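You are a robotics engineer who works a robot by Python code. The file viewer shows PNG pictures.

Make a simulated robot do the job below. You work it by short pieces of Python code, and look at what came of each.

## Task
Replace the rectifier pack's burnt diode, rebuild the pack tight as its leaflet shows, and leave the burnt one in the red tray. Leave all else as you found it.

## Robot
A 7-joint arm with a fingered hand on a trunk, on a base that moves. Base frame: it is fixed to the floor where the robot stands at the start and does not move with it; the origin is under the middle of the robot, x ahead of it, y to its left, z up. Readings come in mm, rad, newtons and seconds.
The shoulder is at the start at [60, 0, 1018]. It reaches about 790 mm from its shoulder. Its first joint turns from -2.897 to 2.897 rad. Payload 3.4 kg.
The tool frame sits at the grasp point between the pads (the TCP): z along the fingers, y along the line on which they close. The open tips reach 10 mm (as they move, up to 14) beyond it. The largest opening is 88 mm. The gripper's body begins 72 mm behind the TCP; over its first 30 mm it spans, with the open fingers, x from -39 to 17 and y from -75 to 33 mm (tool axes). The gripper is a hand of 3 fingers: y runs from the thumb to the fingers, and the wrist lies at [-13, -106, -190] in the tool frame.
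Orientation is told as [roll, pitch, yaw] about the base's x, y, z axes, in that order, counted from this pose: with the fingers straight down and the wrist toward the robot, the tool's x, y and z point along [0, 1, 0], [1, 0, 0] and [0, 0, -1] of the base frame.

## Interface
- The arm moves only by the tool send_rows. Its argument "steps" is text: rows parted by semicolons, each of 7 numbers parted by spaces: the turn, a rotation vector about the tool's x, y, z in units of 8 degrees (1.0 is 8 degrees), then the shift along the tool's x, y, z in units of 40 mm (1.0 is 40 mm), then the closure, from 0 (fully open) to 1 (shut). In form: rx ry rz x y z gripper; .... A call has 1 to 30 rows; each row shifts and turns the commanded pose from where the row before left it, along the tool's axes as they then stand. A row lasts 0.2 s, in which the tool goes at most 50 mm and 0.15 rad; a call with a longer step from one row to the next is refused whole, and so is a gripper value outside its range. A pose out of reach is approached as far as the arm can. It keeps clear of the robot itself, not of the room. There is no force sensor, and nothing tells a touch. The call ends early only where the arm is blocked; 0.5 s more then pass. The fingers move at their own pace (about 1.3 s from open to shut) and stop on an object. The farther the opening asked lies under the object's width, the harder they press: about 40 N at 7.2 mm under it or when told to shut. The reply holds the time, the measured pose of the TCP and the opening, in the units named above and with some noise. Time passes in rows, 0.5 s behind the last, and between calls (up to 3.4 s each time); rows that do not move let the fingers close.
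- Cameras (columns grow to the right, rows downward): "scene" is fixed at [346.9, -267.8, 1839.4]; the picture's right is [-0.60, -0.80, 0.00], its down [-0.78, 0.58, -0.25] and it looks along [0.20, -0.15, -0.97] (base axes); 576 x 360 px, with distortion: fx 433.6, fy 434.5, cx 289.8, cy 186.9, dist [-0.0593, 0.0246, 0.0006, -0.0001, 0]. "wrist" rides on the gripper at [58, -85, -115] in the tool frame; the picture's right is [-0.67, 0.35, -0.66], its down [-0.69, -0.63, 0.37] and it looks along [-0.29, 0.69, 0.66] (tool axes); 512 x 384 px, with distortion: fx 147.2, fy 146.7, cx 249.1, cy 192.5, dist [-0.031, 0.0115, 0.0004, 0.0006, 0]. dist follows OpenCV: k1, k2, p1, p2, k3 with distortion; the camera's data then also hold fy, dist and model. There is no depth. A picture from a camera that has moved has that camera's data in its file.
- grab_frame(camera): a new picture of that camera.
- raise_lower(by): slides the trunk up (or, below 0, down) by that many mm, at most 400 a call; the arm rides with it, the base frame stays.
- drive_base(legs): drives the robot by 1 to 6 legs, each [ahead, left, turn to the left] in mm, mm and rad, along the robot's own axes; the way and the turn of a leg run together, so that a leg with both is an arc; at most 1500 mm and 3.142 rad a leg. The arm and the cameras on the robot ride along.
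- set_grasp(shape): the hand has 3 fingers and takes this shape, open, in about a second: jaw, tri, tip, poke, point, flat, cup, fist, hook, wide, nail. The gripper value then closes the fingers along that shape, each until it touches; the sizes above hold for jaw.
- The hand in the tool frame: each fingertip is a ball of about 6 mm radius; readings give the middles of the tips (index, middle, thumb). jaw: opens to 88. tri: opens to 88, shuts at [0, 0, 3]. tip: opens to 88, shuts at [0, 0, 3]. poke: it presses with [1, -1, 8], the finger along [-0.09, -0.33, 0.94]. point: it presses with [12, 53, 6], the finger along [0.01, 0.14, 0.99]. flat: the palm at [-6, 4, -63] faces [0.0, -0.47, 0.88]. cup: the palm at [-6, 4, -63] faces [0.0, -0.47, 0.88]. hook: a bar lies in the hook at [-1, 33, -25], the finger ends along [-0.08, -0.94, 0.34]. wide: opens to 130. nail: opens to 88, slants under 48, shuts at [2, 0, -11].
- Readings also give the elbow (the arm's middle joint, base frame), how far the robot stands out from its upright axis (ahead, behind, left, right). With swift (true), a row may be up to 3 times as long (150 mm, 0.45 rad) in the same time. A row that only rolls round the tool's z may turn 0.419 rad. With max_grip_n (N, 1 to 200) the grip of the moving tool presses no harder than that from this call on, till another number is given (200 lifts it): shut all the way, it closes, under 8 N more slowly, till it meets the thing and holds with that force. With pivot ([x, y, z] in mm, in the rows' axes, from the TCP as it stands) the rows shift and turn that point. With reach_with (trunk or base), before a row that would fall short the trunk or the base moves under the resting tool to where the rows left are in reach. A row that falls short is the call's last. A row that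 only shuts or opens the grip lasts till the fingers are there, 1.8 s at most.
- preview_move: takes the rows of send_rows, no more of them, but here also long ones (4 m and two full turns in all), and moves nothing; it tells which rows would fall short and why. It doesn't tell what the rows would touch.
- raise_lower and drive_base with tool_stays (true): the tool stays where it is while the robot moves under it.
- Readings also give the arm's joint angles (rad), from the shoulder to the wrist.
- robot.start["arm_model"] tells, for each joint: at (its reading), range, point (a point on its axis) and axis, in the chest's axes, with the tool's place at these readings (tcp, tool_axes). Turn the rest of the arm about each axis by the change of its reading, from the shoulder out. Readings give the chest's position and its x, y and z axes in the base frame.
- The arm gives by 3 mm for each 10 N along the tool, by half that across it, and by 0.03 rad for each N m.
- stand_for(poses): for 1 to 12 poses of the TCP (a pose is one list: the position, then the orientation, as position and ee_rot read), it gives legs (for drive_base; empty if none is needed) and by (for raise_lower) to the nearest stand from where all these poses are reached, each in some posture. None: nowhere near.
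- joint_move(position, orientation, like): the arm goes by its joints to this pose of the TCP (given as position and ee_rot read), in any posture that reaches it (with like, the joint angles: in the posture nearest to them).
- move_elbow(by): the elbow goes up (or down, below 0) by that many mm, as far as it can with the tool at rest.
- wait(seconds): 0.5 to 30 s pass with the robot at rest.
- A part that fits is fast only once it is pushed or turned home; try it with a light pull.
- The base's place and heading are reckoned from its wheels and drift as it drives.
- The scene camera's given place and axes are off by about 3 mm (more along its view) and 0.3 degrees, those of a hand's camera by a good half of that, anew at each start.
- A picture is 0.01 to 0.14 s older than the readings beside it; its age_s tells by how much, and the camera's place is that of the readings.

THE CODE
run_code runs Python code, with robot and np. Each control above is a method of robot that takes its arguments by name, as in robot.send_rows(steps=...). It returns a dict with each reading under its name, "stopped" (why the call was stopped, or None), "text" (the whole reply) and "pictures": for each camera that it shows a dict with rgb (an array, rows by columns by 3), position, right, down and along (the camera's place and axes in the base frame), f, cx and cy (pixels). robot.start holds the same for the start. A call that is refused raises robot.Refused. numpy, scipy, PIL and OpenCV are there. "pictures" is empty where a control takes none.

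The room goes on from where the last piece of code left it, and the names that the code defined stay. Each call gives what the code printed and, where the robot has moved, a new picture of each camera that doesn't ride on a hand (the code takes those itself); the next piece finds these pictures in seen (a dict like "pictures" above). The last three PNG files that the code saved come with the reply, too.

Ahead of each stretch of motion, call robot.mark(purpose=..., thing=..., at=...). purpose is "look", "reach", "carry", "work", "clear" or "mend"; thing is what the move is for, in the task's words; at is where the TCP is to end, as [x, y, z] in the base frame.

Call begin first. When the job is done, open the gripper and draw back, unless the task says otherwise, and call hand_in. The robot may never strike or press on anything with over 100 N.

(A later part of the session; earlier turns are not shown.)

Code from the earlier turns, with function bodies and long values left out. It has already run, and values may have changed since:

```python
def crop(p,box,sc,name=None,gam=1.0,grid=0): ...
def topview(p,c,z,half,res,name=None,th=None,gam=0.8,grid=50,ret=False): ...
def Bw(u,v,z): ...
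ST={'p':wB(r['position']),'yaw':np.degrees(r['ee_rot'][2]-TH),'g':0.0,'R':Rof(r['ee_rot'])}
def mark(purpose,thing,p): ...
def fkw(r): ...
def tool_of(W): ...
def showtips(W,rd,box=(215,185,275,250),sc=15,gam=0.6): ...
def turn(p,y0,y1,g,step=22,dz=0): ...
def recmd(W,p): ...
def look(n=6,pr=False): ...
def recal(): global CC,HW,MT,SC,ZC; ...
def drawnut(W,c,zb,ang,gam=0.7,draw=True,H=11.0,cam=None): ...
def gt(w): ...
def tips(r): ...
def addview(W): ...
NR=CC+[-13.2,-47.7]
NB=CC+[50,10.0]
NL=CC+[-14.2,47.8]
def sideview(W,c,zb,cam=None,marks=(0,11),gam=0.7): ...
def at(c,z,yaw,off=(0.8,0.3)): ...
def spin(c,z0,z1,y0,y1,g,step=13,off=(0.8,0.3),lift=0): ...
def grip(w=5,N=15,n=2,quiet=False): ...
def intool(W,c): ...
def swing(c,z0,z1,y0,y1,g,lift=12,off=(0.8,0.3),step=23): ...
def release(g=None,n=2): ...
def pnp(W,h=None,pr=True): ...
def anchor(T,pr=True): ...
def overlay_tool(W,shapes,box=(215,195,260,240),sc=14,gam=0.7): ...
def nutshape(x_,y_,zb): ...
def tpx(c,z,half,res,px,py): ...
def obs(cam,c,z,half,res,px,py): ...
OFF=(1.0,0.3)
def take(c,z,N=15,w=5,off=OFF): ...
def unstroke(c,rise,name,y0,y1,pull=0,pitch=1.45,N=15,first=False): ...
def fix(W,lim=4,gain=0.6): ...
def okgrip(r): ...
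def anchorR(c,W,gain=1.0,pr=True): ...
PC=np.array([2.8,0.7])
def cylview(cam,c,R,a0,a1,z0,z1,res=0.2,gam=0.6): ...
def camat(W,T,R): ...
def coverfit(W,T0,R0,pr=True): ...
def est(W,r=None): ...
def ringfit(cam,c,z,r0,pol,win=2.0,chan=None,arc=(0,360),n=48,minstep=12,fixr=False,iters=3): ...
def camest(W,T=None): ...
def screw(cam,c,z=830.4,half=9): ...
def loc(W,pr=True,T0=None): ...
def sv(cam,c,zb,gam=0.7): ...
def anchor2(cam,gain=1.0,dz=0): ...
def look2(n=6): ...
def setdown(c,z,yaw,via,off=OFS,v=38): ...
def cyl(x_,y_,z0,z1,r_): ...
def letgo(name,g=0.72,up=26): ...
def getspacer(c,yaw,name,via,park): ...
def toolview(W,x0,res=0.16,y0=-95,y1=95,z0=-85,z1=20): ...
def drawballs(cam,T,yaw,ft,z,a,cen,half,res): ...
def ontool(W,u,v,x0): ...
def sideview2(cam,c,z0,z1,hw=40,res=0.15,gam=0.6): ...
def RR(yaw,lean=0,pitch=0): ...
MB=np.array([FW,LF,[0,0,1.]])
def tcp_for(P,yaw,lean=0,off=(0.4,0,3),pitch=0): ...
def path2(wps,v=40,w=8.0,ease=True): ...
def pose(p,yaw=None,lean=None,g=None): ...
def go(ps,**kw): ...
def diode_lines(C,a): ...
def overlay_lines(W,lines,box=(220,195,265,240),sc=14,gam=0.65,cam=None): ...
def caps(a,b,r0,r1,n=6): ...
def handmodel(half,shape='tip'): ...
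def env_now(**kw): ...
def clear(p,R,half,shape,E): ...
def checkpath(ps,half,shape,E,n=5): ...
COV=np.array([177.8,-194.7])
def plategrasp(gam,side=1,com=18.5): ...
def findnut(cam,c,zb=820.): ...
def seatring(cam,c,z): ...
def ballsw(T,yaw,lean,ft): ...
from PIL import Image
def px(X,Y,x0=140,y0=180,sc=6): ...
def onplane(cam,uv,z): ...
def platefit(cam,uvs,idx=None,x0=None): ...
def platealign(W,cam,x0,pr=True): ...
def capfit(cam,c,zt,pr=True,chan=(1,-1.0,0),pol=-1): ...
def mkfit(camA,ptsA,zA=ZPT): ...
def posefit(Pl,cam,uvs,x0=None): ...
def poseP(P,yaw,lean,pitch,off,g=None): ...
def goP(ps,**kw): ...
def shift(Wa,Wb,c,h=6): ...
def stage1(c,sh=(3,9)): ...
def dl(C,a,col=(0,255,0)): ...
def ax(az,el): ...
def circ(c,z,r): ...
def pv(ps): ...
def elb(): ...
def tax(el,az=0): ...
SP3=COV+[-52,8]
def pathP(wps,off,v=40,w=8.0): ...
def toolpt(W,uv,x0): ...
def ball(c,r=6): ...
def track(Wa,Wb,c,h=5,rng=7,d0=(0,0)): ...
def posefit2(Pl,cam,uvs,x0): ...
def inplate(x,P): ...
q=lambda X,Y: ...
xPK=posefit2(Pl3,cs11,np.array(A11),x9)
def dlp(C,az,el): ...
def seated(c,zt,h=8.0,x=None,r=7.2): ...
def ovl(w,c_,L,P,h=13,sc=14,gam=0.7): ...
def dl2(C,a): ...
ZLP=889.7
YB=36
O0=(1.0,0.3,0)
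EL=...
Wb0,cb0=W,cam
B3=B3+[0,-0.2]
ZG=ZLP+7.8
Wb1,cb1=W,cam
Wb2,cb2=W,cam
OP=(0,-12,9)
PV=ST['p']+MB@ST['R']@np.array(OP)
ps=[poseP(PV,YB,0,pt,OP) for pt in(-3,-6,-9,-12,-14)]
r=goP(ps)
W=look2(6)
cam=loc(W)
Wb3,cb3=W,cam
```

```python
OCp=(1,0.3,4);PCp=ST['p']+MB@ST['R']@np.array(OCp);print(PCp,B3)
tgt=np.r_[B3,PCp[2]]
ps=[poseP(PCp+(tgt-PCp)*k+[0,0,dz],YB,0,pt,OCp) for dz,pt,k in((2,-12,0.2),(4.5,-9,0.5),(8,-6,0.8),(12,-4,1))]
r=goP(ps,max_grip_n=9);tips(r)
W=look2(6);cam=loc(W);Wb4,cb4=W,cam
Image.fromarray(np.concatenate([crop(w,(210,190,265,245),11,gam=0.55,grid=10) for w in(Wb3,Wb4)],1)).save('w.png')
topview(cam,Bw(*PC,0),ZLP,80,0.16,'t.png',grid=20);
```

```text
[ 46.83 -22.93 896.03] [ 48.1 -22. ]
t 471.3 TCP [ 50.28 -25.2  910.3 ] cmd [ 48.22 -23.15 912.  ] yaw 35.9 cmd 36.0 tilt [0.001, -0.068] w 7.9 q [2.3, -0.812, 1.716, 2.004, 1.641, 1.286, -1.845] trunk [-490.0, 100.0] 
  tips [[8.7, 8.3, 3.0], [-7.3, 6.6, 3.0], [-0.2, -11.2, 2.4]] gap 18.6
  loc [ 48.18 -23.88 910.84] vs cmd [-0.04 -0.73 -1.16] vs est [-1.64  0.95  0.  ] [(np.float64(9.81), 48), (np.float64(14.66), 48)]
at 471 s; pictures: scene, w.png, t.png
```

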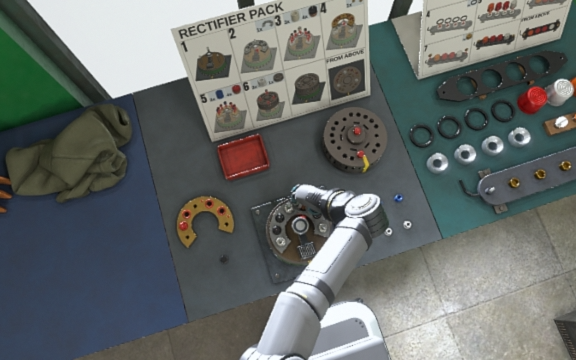

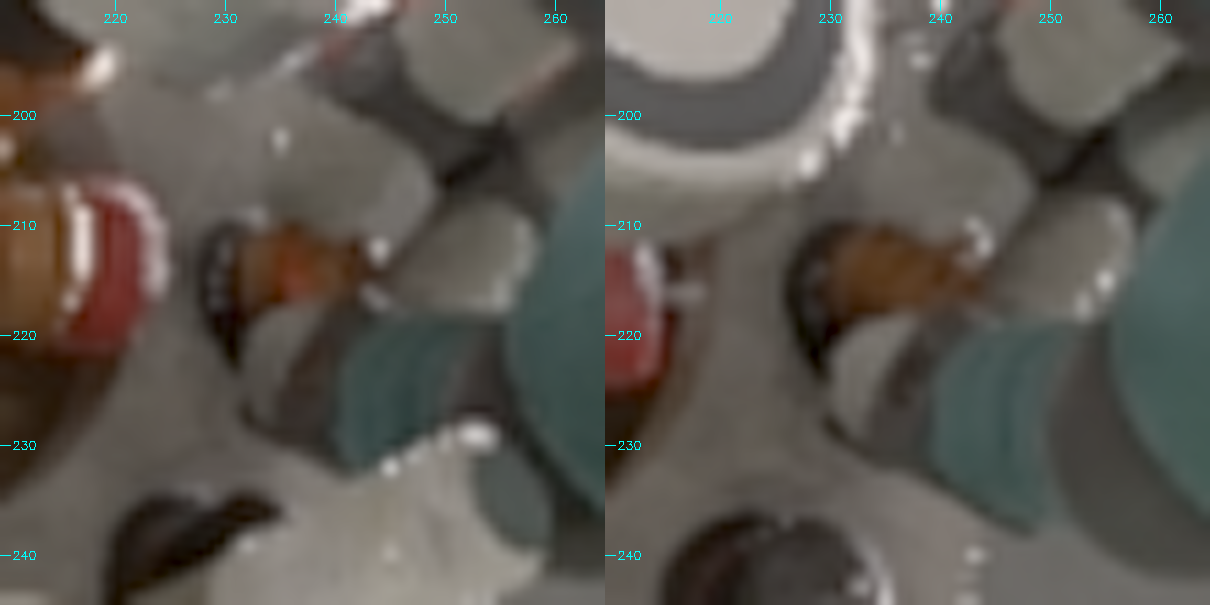

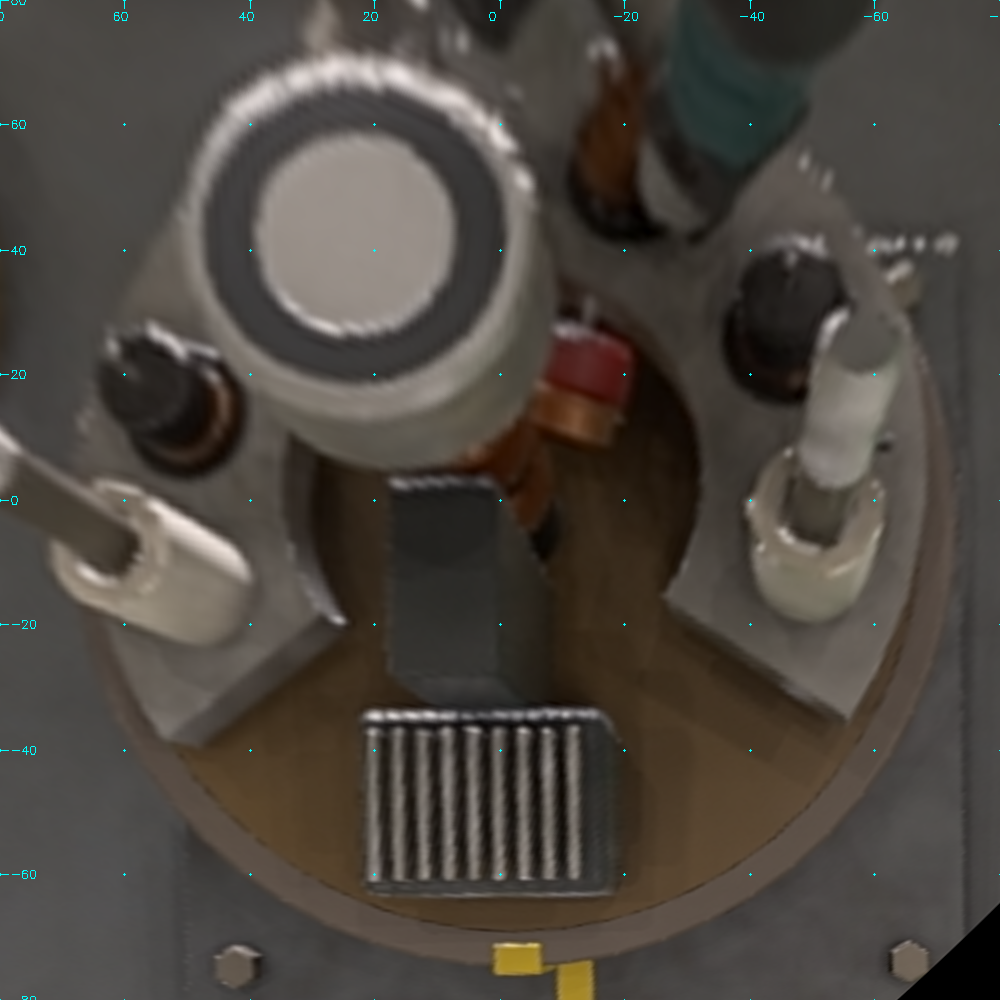

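```python
anchor2(cam,0.7)
r=goP([poseP(np.r_[B3,z],YB,0,pt,O0) for z,pt in((908,-3),(904.5,-2),(903,-2))],quiet=True)
r=goP([poseP(np.r_[B3,903],YB,0,-1,O0,0.8)]*2+[poseP(np.r_[B3,z],YB,0,0,O0,0.8) for z in(900.5,ZG+0.3)],quiet=True);tips(r)
W=look2(8);cam=loc(W);Wb5,cb5=W,cam
ims=[ovl(Wb0,cb0,seated(B3,ZLP,9.5,r=7.5),np.r_[B3,ZLP+5],14,18,0.55),ovl(W,cam,seated(B3,ZLP,9.5,r=7.5),np.r_[B3,ZLP+5],14,18,0.55)]
Image.fromarray(np.concatenate(ims,1)).save('w.png')
OM=(-7.4,8,9);PV=ST['p']+MB@ST['R']@np.array(OM)
ps=[poseP(PV,YB,ln,0,OM,gt(4)) for ln in(-3,-8,-14,-20,-25)];print(pv(ps));checkpath(ps,11,'tri',EL,6)
```

```text
tips [[6.6, 15.0, 2.4], [-6.5, 11.9, 2.4], [-0.6, -15.2, 1.7]] gap 28.6
  loc [ 48.8  -22.29 899.66] vs cmd [0.36 0.69 1.86] vs est [-0.15  0.96  0.  ] [(np.float64(9.71), 48), (np.float64(14.56), 48)]
every row is in reach
  clearance [(('middle', 'low'), -1.2, 4), (('thumb', 'low'), -0.1, 0), (('index', 'low'), 0.0, 0), (('thumb', 'b4'), 3.8, 0), (('index', 'cB'), 4.3, 0), (('index', 'studB'), 7.0, 0)]
at 473 s; pictures: scene, w.png
```

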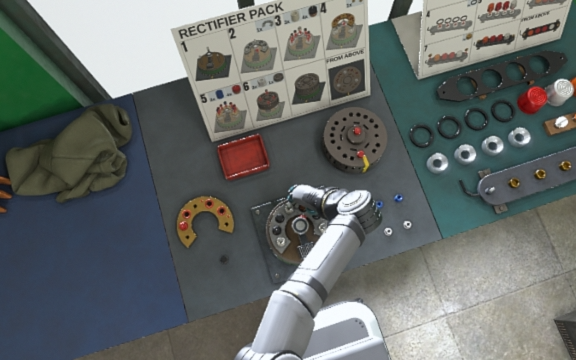

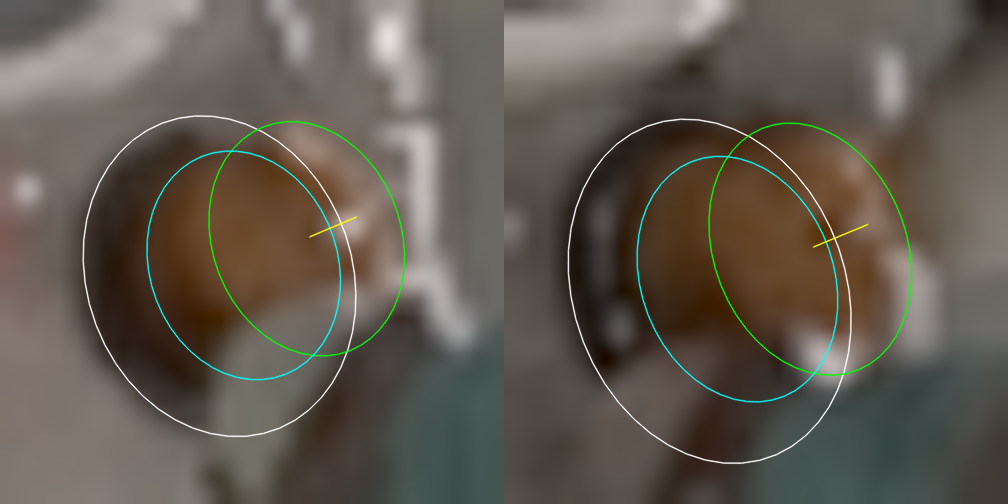

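```python
r=goP([poseP(PV,YB,0,0,OM,gt(4))]*2,max_grip_n=13);tips(r)
r=goP(ps);tips(r)
W=look2(8);cam=loc(W);Wb6,cb6=W,cam
Bq=B3+[0.4,0.5]
Image.fromarray(np.concatenate([ovl(W,cam,seated(Bq,ZLP,9.5,r=7.5),np.r_[B3,ZLP+5],20,14,0.55),ovl(W,cam,[],np.r_[B3,ZLP+5],20,14,0.55)],1)).save('w.png')
topview(cam,Bw(*PC,0),ZLP,80,0.16,'t.png',grid=20);
```

```text
t 474.5 TCP [ 49.   -23.95 899.8 ] cmd [ 48.45 -22.99 897.8 ] yaw 35.9 cmd 36.0 tilt [-0.001, 0.0] w 10.1 q [2.297, -0.85, 1.728, 1.974, 1.606, 1.269, -1.799] trunk [-490.0, 100.0] 
  tips [[7.0, 10.9, 3.4], [-7.1, 8.7, 3.9], [-0.4, -11.2, 1.9]] gap 21.0
t 475.9 TCP [ 51.85 -26.67 901.9 ] cmd [ 51.09 -26.62 900.08] yaw 36.3 cmd 36.0 tilt [0.435, -0.009] w 8.6 q [2.716, -0.927, 1.981, 1.653, 1.555, 1.628, -1.545] trunk [-490.0, 100.0] 
  tips [[8.4, 10.9, 3.1], [-7.4, 6.2, 1.8], [-0.2, -11.3, 2.7]] gap 19.9
  loc [ 51.84 -27.52 903.06] vs cmd [ 0.76 -0.9   2.97] vs est [ 0.08 -0.76  0.  ] [(np.float64(9.8), 48), (np.float64(15.11), 45)]
at 476 s; pictures: scene, w.png, t.png
```

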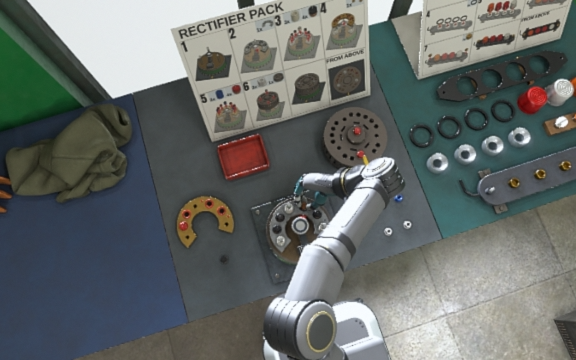

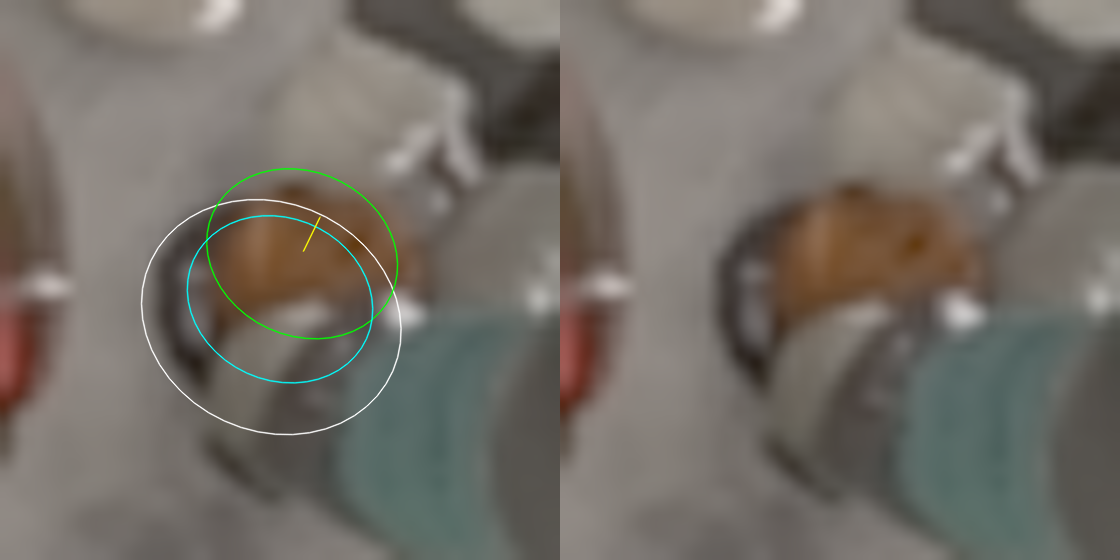

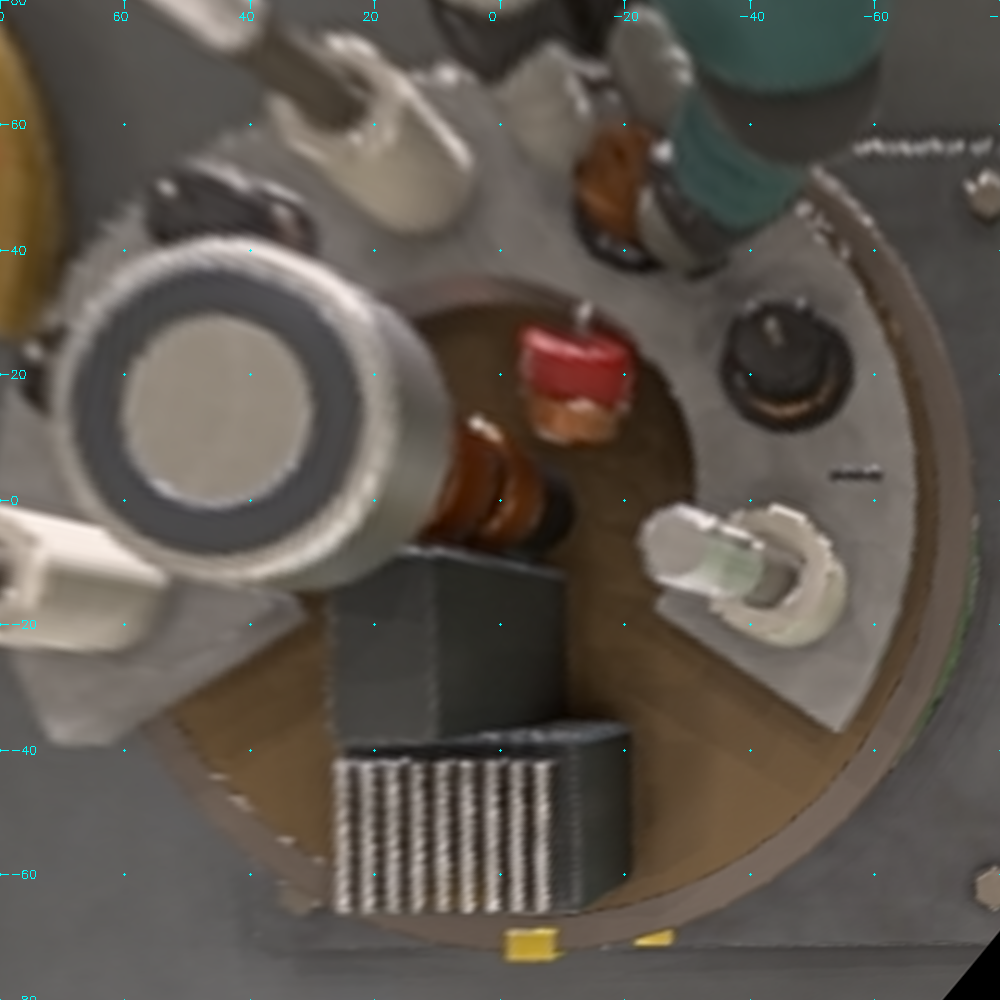

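```python
PCp=ST['p']+MB@ST['R']@np.array(OCp);print(PCp,B3)
tgt=np.r_[B3,PCp[2]]
ps=[poseP(PCp+(tgt-PCp)*k+[0,0,dz],YB,ln,0,OCp) for dz,ln,k in((1.5,-23,0.2),(3.5,-19,0.5),(6,-15,0.8),(9,-12,1),(12,-10,1))]
r=goP(ps,max_grip_n=10);tips(r)
W=look2(8);cam=loc(W);Wb7,cb7=W,cam
Image.fromarray(np.concatenate([crop(w,(210,190,265,245),11,gam=0.55,grid=10) for w in(Wb6,Wb7)],1)).save('w.png')
topview(cam,Bw(*PC,0),ZLP,80,0.16,'t.png',grid=20);
```

```text
[ 49.8  -24.35 896.88] [ 48.1 -22. ]
t 477.4 TCP [ 50.16 -25.77 911.8 ] cmd [ 48.84 -23.53 912.65] yaw 36.2 cmd 36.0 tilt [0.172, 0.002] w 8.6 q [2.457, -0.836, 1.81, 1.841, 1.534, 1.417, -1.67] trunk [-490.0, 100.0] 
  tips [[7.9, 11.3, 2.9], [-7.0, 6.8, 1.6], [-0.2, -11.3, 2.7]] gap 20.4
  loc [ 49.88 -24.23 912.24] vs cmd [ 1.04 -0.7  -0.4 ] vs est [-0.35  1.19  0.  ] [(np.float64(9.66), 48), (np.float64(14.85), 48)]
at 478 s; pictures: scene, w.png, t.png
```

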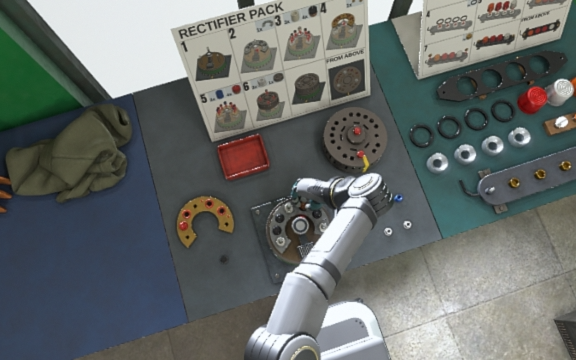

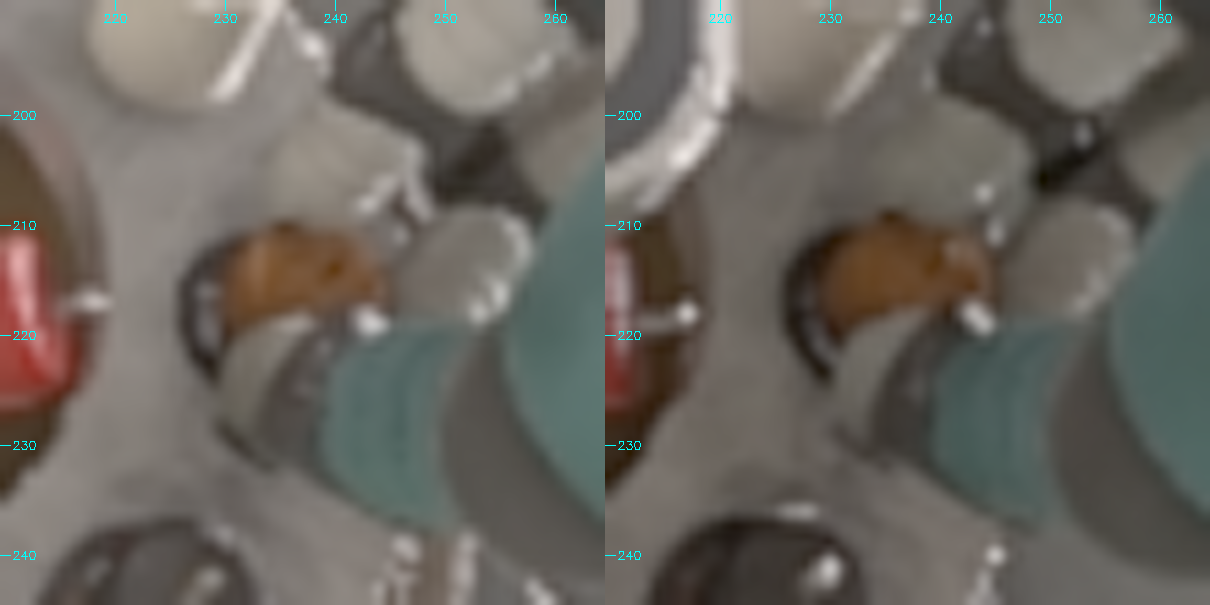

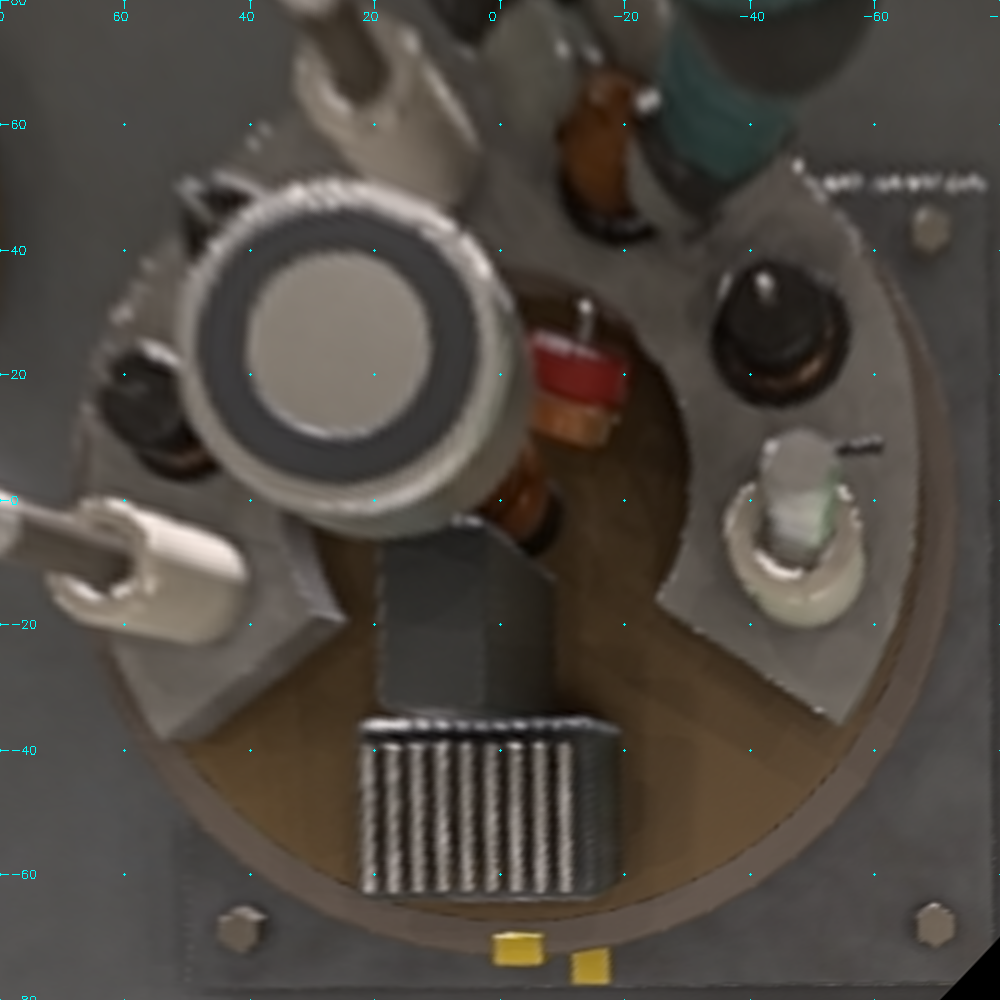

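```python
PCp=ST['p']+MB@ST['R']@np.array(OCp)+[-0.8,0.6,0]
ps=[poseP(PCp,YB,ln,pt,OCp) for ln,pt in((-7,-1),(-3,-2),(1,-3),(4,-3),(7,-3),(8,-3))]
checkpath(ps,11,'tri',EL,4)
r=goP(ps);tips(r)
W=look2(8);cam=loc(W);Wb8,cb8=W,cam
Image.fromarray(np.concatenate([crop(w,(210,190,265,245),11,gam=0.55,grid=10) for w in(Wb7,Wb8)],1)).save('w.png')
topview(cam,Bw(*PC,0),ZLP,80,0.16,'t.png',grid=20);
```

```text
clearance [(('index', 'studB'), -1.2, 5), (('index', 'cB'), 6.2, 5), (('thumb', 'b4'), 10.7, 2), (('thumb', 'bearing'), 11.4, 5)]
t 479.3 TCP [ 48.16 -24.88 911.9 ] cmd [ 47.14 -22.05 912.96] yaw 36.1 cmd 36.0 tilt [-0.137, -0.056] w 8.6 q [2.152, -0.808, 1.634, 2.091, 1.672, 1.162, -1.918] trunk [-490.0, 100.0] 
  tips [[7.5, 9.8, 3.0], [-7.0, 7.1, 2.8], [-1.0, -9.8, 2.3]] gap 18.2
  loc [ 47.75 -22.23 912.34] vs cmd [ 0.6  -0.18 -0.62] vs est [-0.52  1.57  0.  ] [(np.float64(9.69), 48), (np.float64(14.51), 48)]
at 479 s; pictures: scene, w.png, t.png
```

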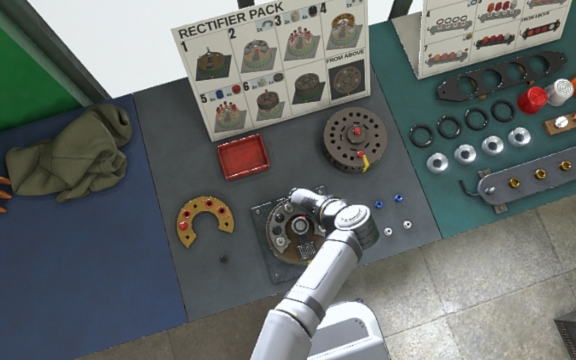

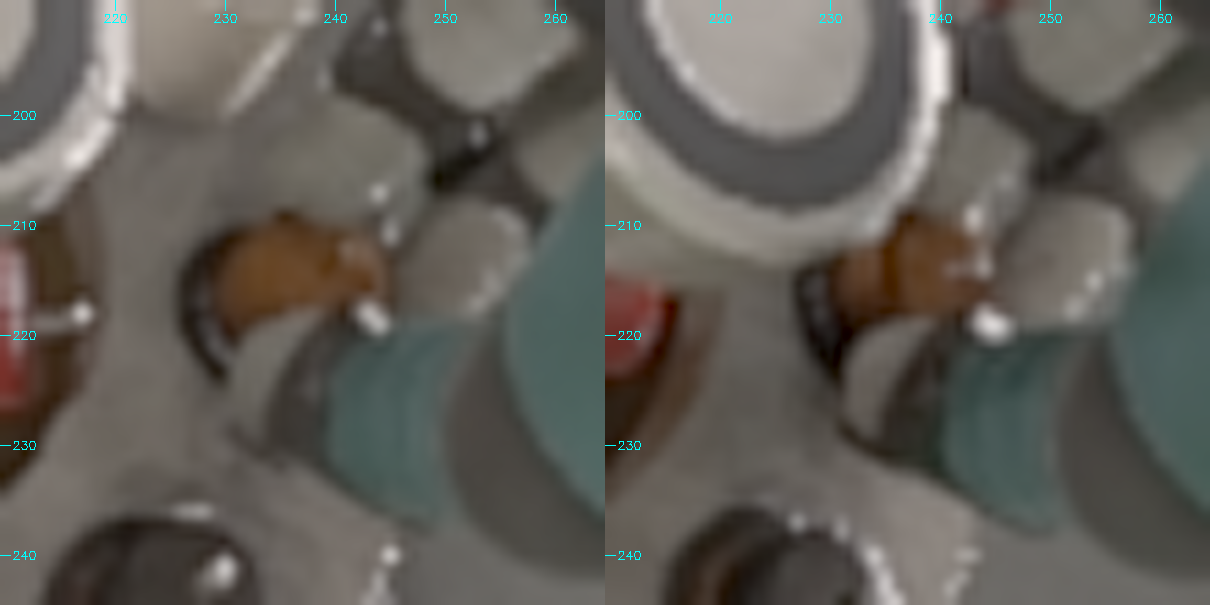

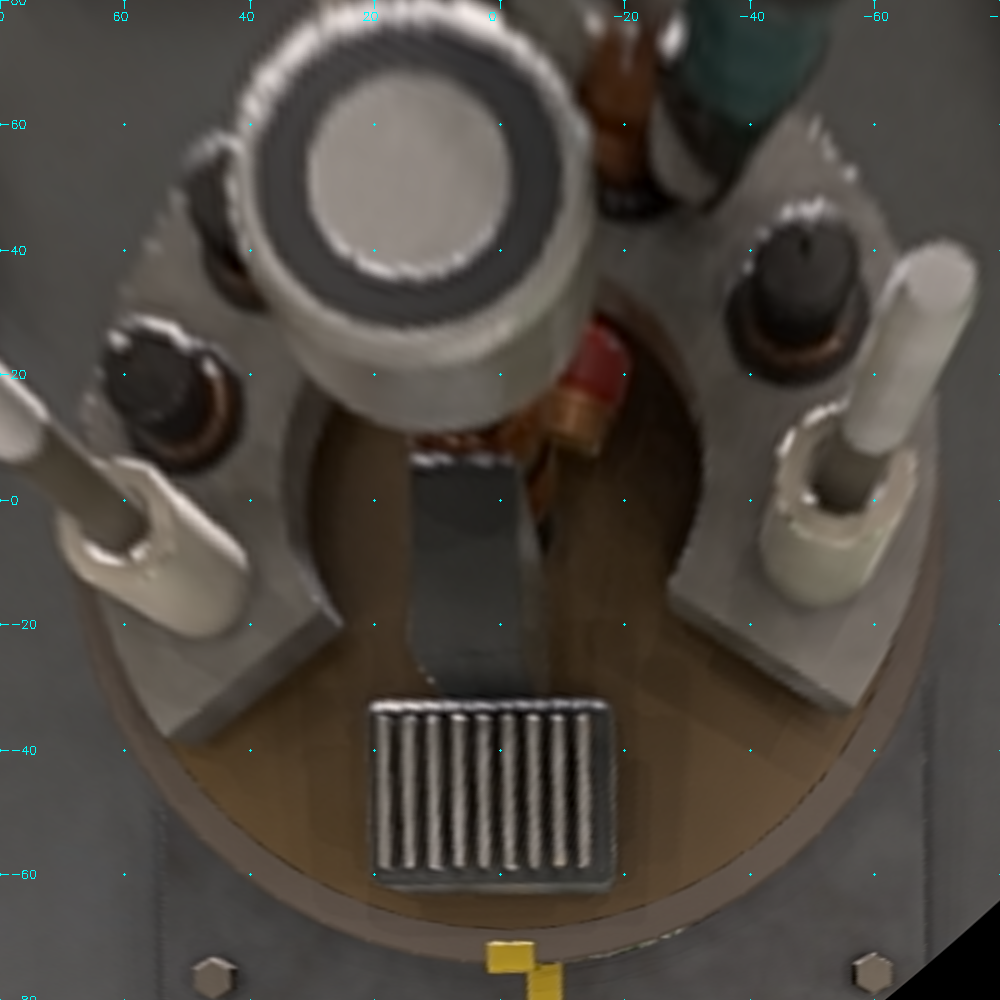

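```python
anchor2(cam,0.6)
Bq=B3+[0.2,0.3]
r=goP([poseP(np.r_[Bq,z],YB,ln,pt,O0) for z,ln,pt in((910,5,-2),(906,2,-1),(903.3,0,0))],quiet=True)
r=goP([poseP(np.r_[Bq,903.3],YB,0,0,O0,0.8)]*2+[poseP(np.r_[Bq,z],YB,0,0,O0,0.8) for z in(900.5,ZG+0.3)],quiet=True);tips(r)
W=look2(8);cam=loc(W);Wb9,cb9=W,cam
ims=[ovl(w,c_,seated(B3,ZLP,9.5,r=7.5),np.r_[B3,ZLP+5],14,16,0.55) for w,c_ in((Wb1,cb1),(Wb5,cb5),(Wb9,cb9))]
Image.fromarray(np.concatenate(ims,1)).save('w.png')
OP=(0,-11.5,6);PV=ST['p']+MB@ST['R']@np.array(OP)
ps=[poseP(PV,YB,0,pt,OP,gt(4)) for pt in(-3,-8,-13,-18,-23,-27)];print(pv(ps));checkpath(ps,11,'tri',EL,8)
```

```text
tips [[8.0, 14.7, 2.7], [-7.1, 14.8, 2.8], [-1.2, -14.9, 2.3]] gap 29.6
  loc [ 47.89 -21.82 900.42] vs cmd [-0.76  0.87  2.62] vs est [-0.32  0.87  0.  ] [(np.float64(9.8), 48), (np.float64(14.65), 48)]
every row is in reach
  clearance [(('thumb', 'b4'), -4.8, 5), (('thenar', 'studR'), -3.7, 5), (('thumb', 'low'), -0.6, 5), (('index', 'low'), 0.4, 0), (('middle', 'low'), 0.4, 0), (('index', 'cB'), 3.5, 0), (('index', 'studB'), 4.5, 0), (('thumb', 'studR'), 6.5, 5)]
at 482 s; pictures: scene, w.png
```

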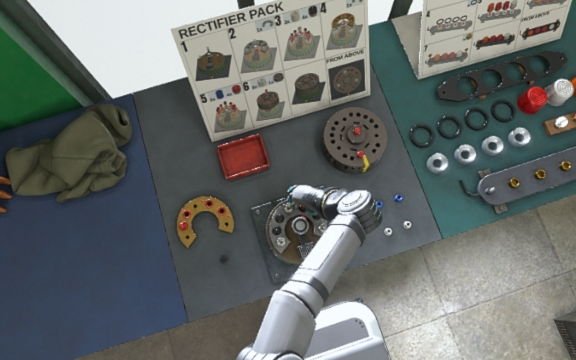

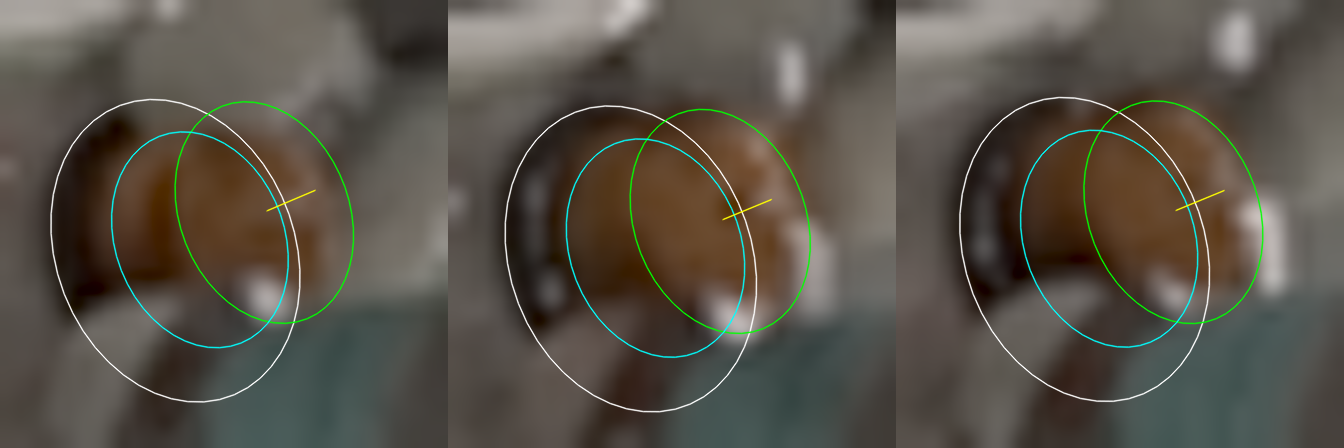

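```python
ps=[poseP(tcp_for(np.r_[Bq,0],y,0,(0,0,0))*0+(np.r_[Bq,ZG+0.3]+MB@RR(y)@(np.array(OP)-np.array(O0))),y,0,pt,OP,gt(4)) for pt,y in((-3,36),(-8,37),(-13,39),(-18,42),(-23,45),(-27,47))]
print(pv(ps));checkpath(ps,11,'tri',EL,8)
r=goP([poseP(PV,YB,0,0,OP,gt(4))]*2,max_grip_n=13);tips(r)
r=goP(ps);tips(r)
W=look2(8);cam=loc(W);Wb10,cb10=W,cam
Image.fromarray(np.concatenate([ovl(W,cam,seated(Bq,ZLP,9.5,r=7.5),np.r_[B3,ZLP+5],20,14,0.55),ovl(W,cam,[],np.r_[B3,ZLP+5],20,14,0.55)],1)).save('w.png')
crop(W,(150,150,290,290),7,'t.png',gam=0.6);
```

```text
every row is in reach
  clearance [(('thumb', 'b4'), -4.7, 5), (('thumb', 'low'), -0.6, 5), (('index', 'low'), 0.4, 0), (('middle', 'low'), 0.4, 0), (('index', 'cB'), 3.5, 0), (('thenar', 'studR'), 4.2, 5), (('index', 'studB'), 4.5, 0), (('thumb', 'housing'), 8.1, 5)]
t 483.4 TCP [ 47.83 -23.93 899.5 ] cmd [ 48.65 -22.69 897.8 ] yaw 36.2 cmd 36.0 tilt [0.0, -0.001] w 11.9 q [2.302, -0.836, 1.738, 1.976, 1.597, 1.26, -1.805] trunk [-490.0, 100.0] 
  tips [[6.6, 8.9, 4.0], [-7.5, 8.7, 2.1], [0.8, -11.3, 1.4]] gap 20.1
t 485.3 TCP [ 46.4  -25.91 904.5 ] cmd [ 46.11 -25.51 902.37] yaw 47.0 cmd 47.0 tilt [0.0, -0.472] w 9.7 q [2.66, -0.78, 2.007, 2.054, 1.888, 1.599, -2.309] trunk [-490.0, 100.0] 
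  tips [[6.8, 8.5, 1.7], [-7.5, 8.7, 2.1], [0.8, -8.6, 2.7]] gap 17.2
no ring
  loc [ 46.13 -25.99 904.84] vs cmd [ 0.02 -0.48  2.47] vs est [0. 0. 0.] []
at 485 s; pictures: scene, w.png, t.png
```

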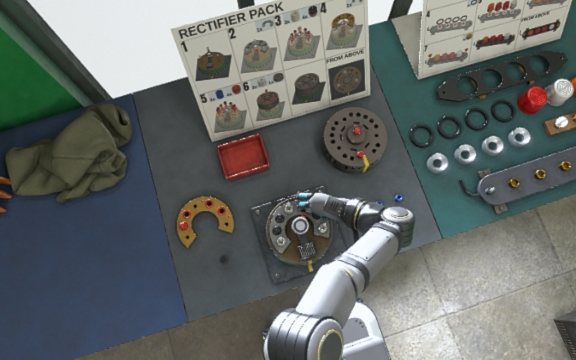

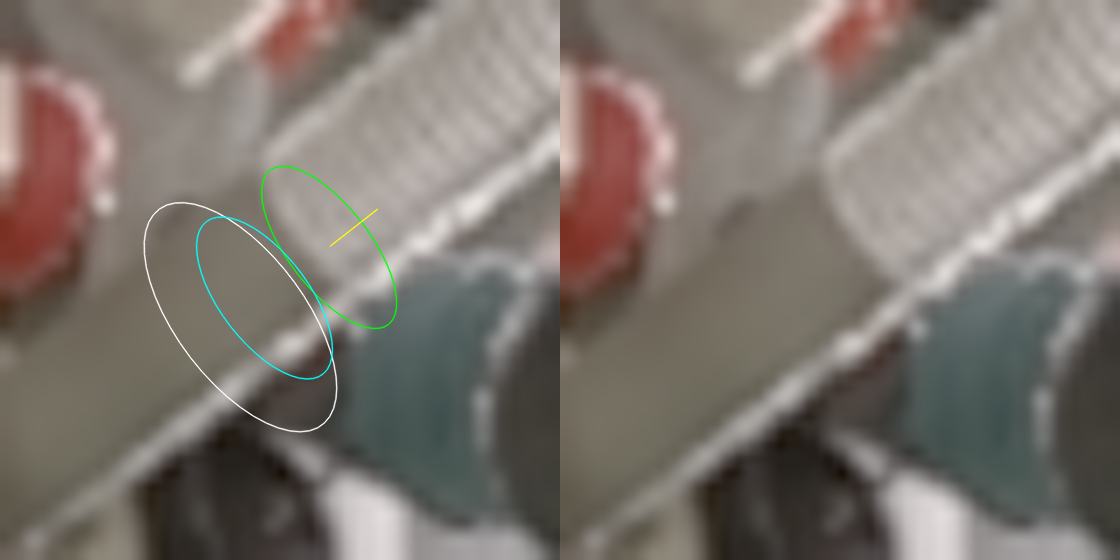

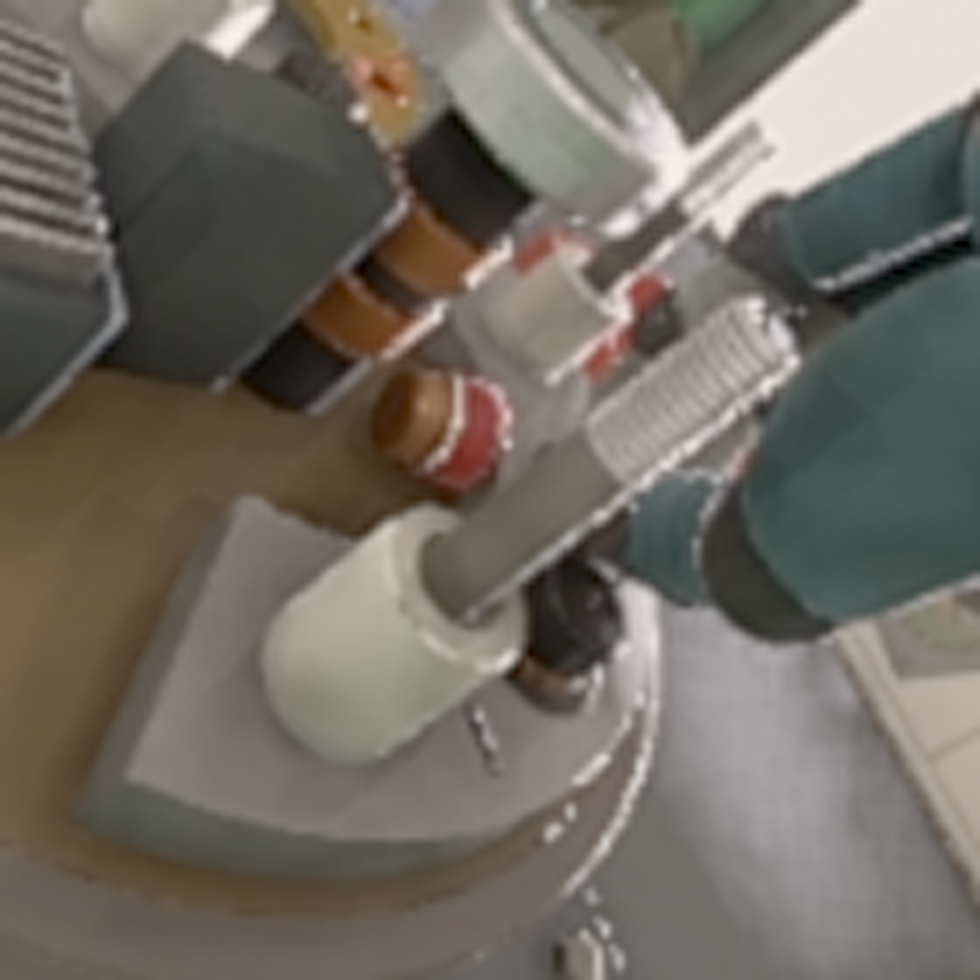

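```python
PCp=ST['p']+MB@ST['R']@np.array(OCp);print(PCp,Bq)
tgt=np.r_[Bq,PCp[2]]
ps=[poseP(PCp+(tgt-PCp)*k+[0,0,dz],y,0,pt,OCp) for dz,pt,k,y in((2,-25,0.2,46),(4.5,-21,0.5,44),(7,-16,0.8,41),(10,-11,1,39),(12,-8,1,38))]
r=goP(ps,max_grip_n=9);tips(r)
W=look2(8);cam=loc(W);Wb11,cb11=W,cam
crop(W,(205,190,265,245),14,'w.png',gam=0.55,grid=10)
topview(cam,Bw(*PC,0),ZLP,80,0.16,'t.png',grid=20);
```

```text
[ 46.8  -23.3  898.94] [ 48.3 -21.7]
t 486.9 TCP [ 49.48 -23.79 915.8 ] cmd [ 48.24 -23.01 914.86] yaw 38.1 cmd 38.0 tilt [-0.001, -0.139] w 2.4 q [2.334, -0.75, 1.754, 2.028, 1.667, 1.293, -1.934] trunk [-490.0, 100.0] 
  tips [[7.6, 8.3, 3.4], [-6.7, 7.7, 4.5], [-0.9, -7.8, 3.3]] gap 15.8
  loc [ 48.62 -22.35 915.88] vs cmd [0.38 0.66 1.02] vs est [-0.45  1.01  0.  ] [(np.float64(9.71), 48), (np.float64(14.6), 47)]
at 487 s; pictures: scene, w.png, t.png
```

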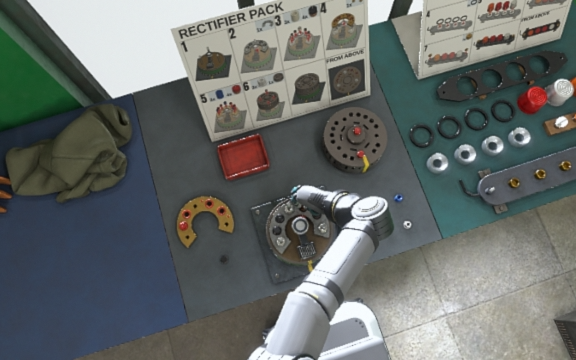

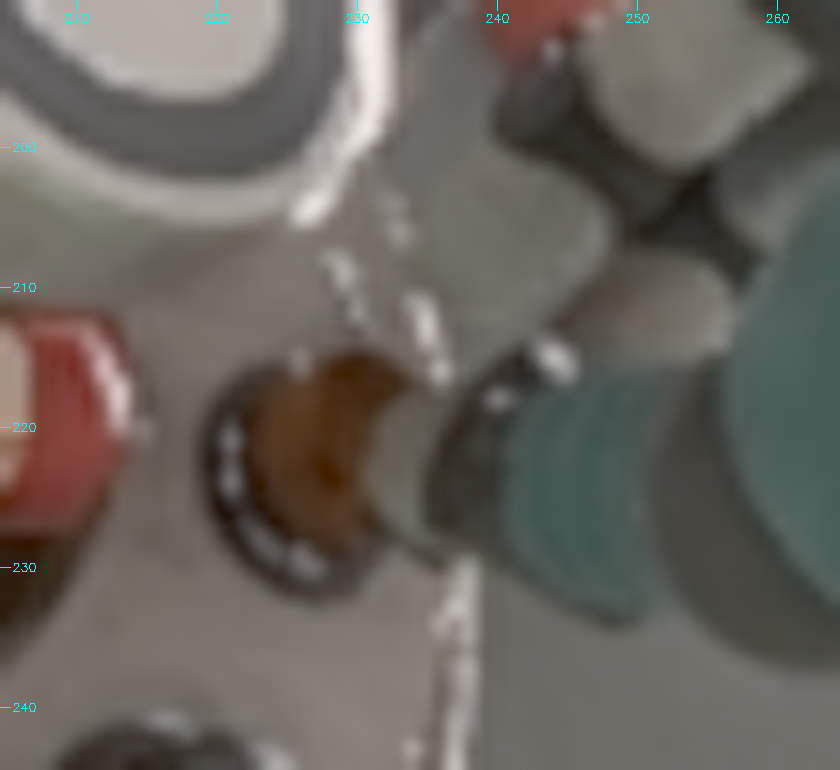

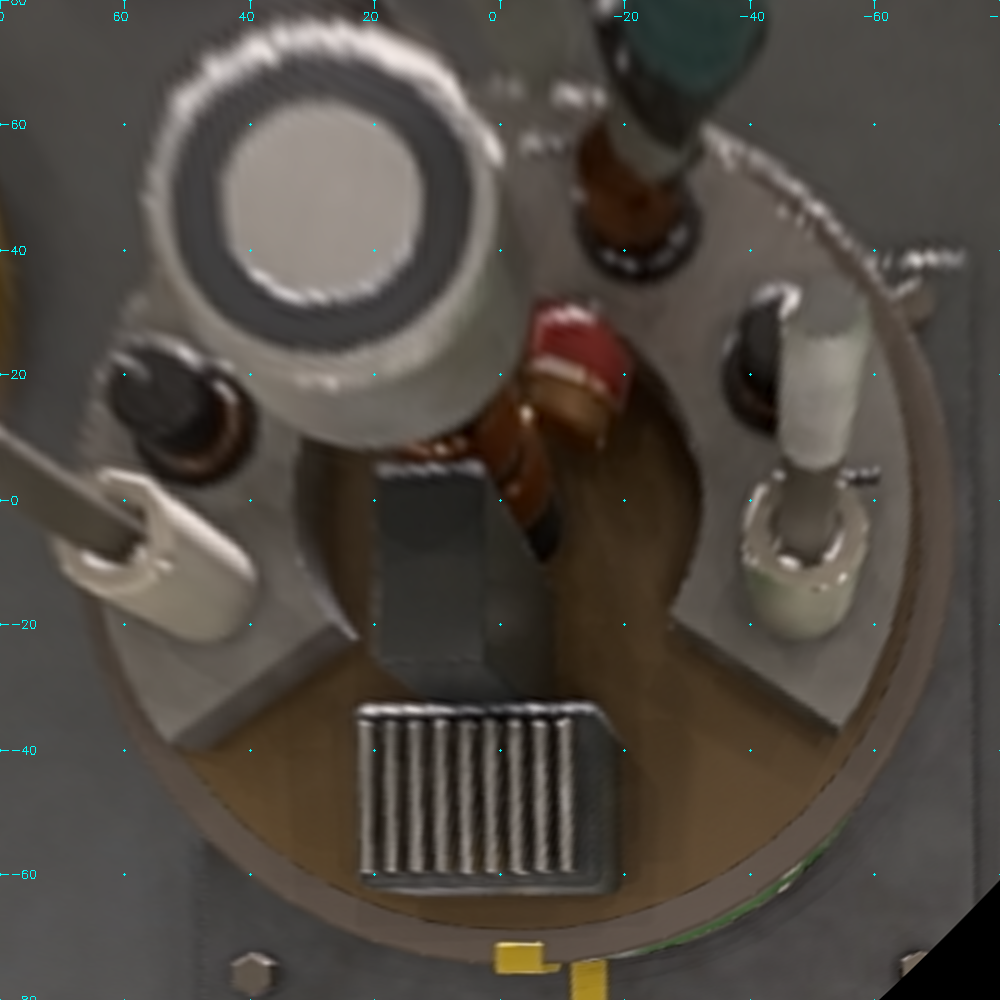

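```python
anchor2(cam,0.8)
r=goP([poseP(np.r_[Bq,916],38,0,-4,O0,0.74),poseP(np.r_[Bq,915],38,0,0,O0,0.74)]);tips(r)
W=look2(16);cam=loc(W);Wb12,cb12=W,cam
B4=PC+[20,-46]
ims=[ovl(w,c_,[],np.r_[B3,ZLP+5],13,17,0.5) for w,c_ in((Wb0,cb0),(Wb12,cb12))]+[ovl(W,cam,seated(Bq,ZLP,11.5,r=7.5),np.r_[B3,ZLP+5],13,17,0.5)]
im2=[sideview2(c_,B3,880,910,16,32/442.,0.5)[:,:442] for c_ in(cb0,cb12)]+[sideview2(cb12,B4,880,910,16,32/442.,0.5)[:,:442]]
Image.fromarray(np.concatenate([np.concatenate(ims,1),np.concatenate(im2,1)],0)).save('w.png')
```

```text
t 487.8 TCP [ 50.46 -24.5  915.  ] cmd [ 48.68 -22.67 915.  ] yaw 38.1 cmd 38.0 tilt [0.002, -0.001] w 20.6 q [2.306, -0.805, 1.721, 1.944, 1.543, 1.286, -1.792] trunk [-490.0, 100.0] 
  tips [[7.3, 16.5, 3.3], [-7.3, 16.9, 3.8], [-0.6, -17.9, 3.1]] gap 34.6
  loc [ 47.91 -23.14 915.4 ] vs cmd [-0.77 -0.47  0.4 ] vs est [-1.72  0.88  0.  ] [(np.float64(9.74), 48), (np.float64(14.75), 48)]
at 488 s; pictures: scene, w.png
```

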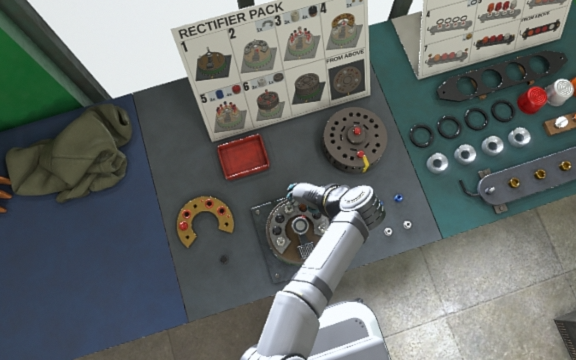

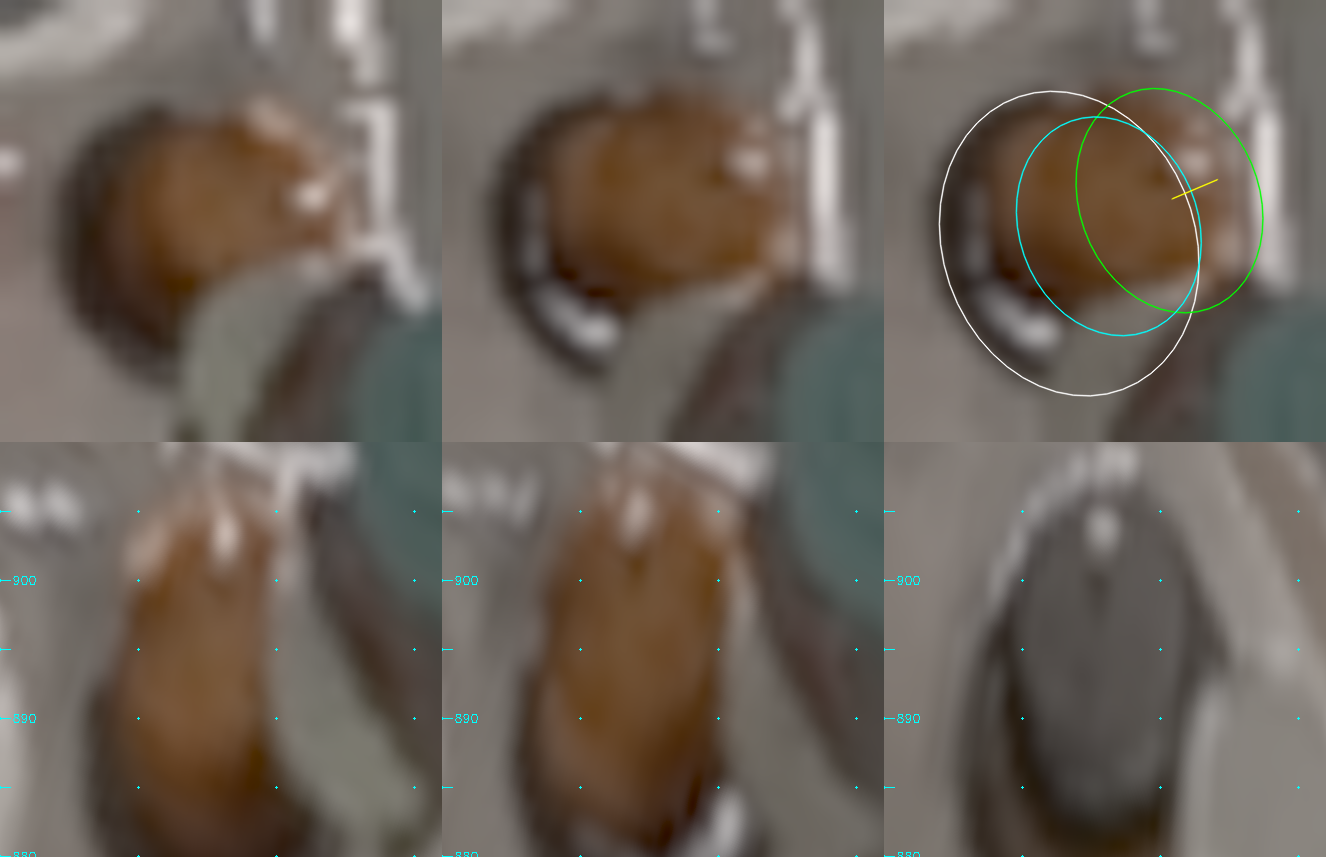

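```python
anchor2(cam,1.0)
Bq=B3+[0.1,0.5]
ZG2=ZLP+10.8
r=goP([poseP(np.r_[Bq,z],38,0,0,O0,0.76) for z in(909,903,ZG2)],quiet=True)
r=goP([poseP(np.r_[Bq,ZG2],38,0,0,O0,gt(7))]*2,max_grip_n=5);tips(r)
W=look2(8);cam=loc(W);Wb13,cb13=W,cam
r=goP([poseP(np.r_[Bq,ZG2+dz],y,0,0,O0) for dz,y in((1.5,36),(2.7,32),(3.8,27),(4.9,23),(6,20),(7,20))]);tips(r)
W=look2(8);cam=loc(W);Wb14,cb14=W,cam
Image.fromarray(np.concatenate([crop(w,(210,190,265,245),11,gam=0.55,grid=10) for w in(Wb13,Wb14)],1)).save('w.png')
topview(cam,Bw(*PC,0),ZLP,80,0.16,'t.png',grid=20);
```

```text
t 489.7 TCP [ 48.91 -23.98 900.2 ] cmd [ 48.58 -22.47 900.5 ] yaw 38.1 cmd 38.0 tilt [0.002, -0.002] w 8.0 q [2.323, -0.82, 1.759, 1.958, 1.576, 1.267, -1.822] trunk [-490.0, 100.0] 
  tips [[6.6, 10.9, 4.5], [-7.2, 9.3, 2.3], [0.4, -12.0, 3.8]] gap 22.1
  loc [ 48.36 -21.95 900.45] vs cmd [-0.22  0.53 -0.05] vs est [-0.34  0.92  0.  ] [(np.float64(9.72), 48), (np.float64(14.64), 48)]
t 491.3 TCP [ 49.13 -23.7  906.8 ] cmd [ 48.26 -22.54 907.5 ] yaw 20.3 cmd 20.0 tilt [0.001, 0.0] w 9.9 q [2.143, -0.84, 1.637, 2.065, 1.621, 1.094, -1.559] trunk [-490.0, 100.0] 
  tips [[7.5, 9.7, 2.5], [-7.2, 9.3, 2.3], [-0.7, -12.3, 1.7]] gap 21.8
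  loc [ 47.8  -22.14 907.5 ] vs cmd [-0.46  0.4  -0.  ] vs est [-1.04  1.77  0.  ] [(np.float64(9.82), 48), (np.float64(14.73), 48)]
at 491 s; pictures: scene, w.png, t.png
```

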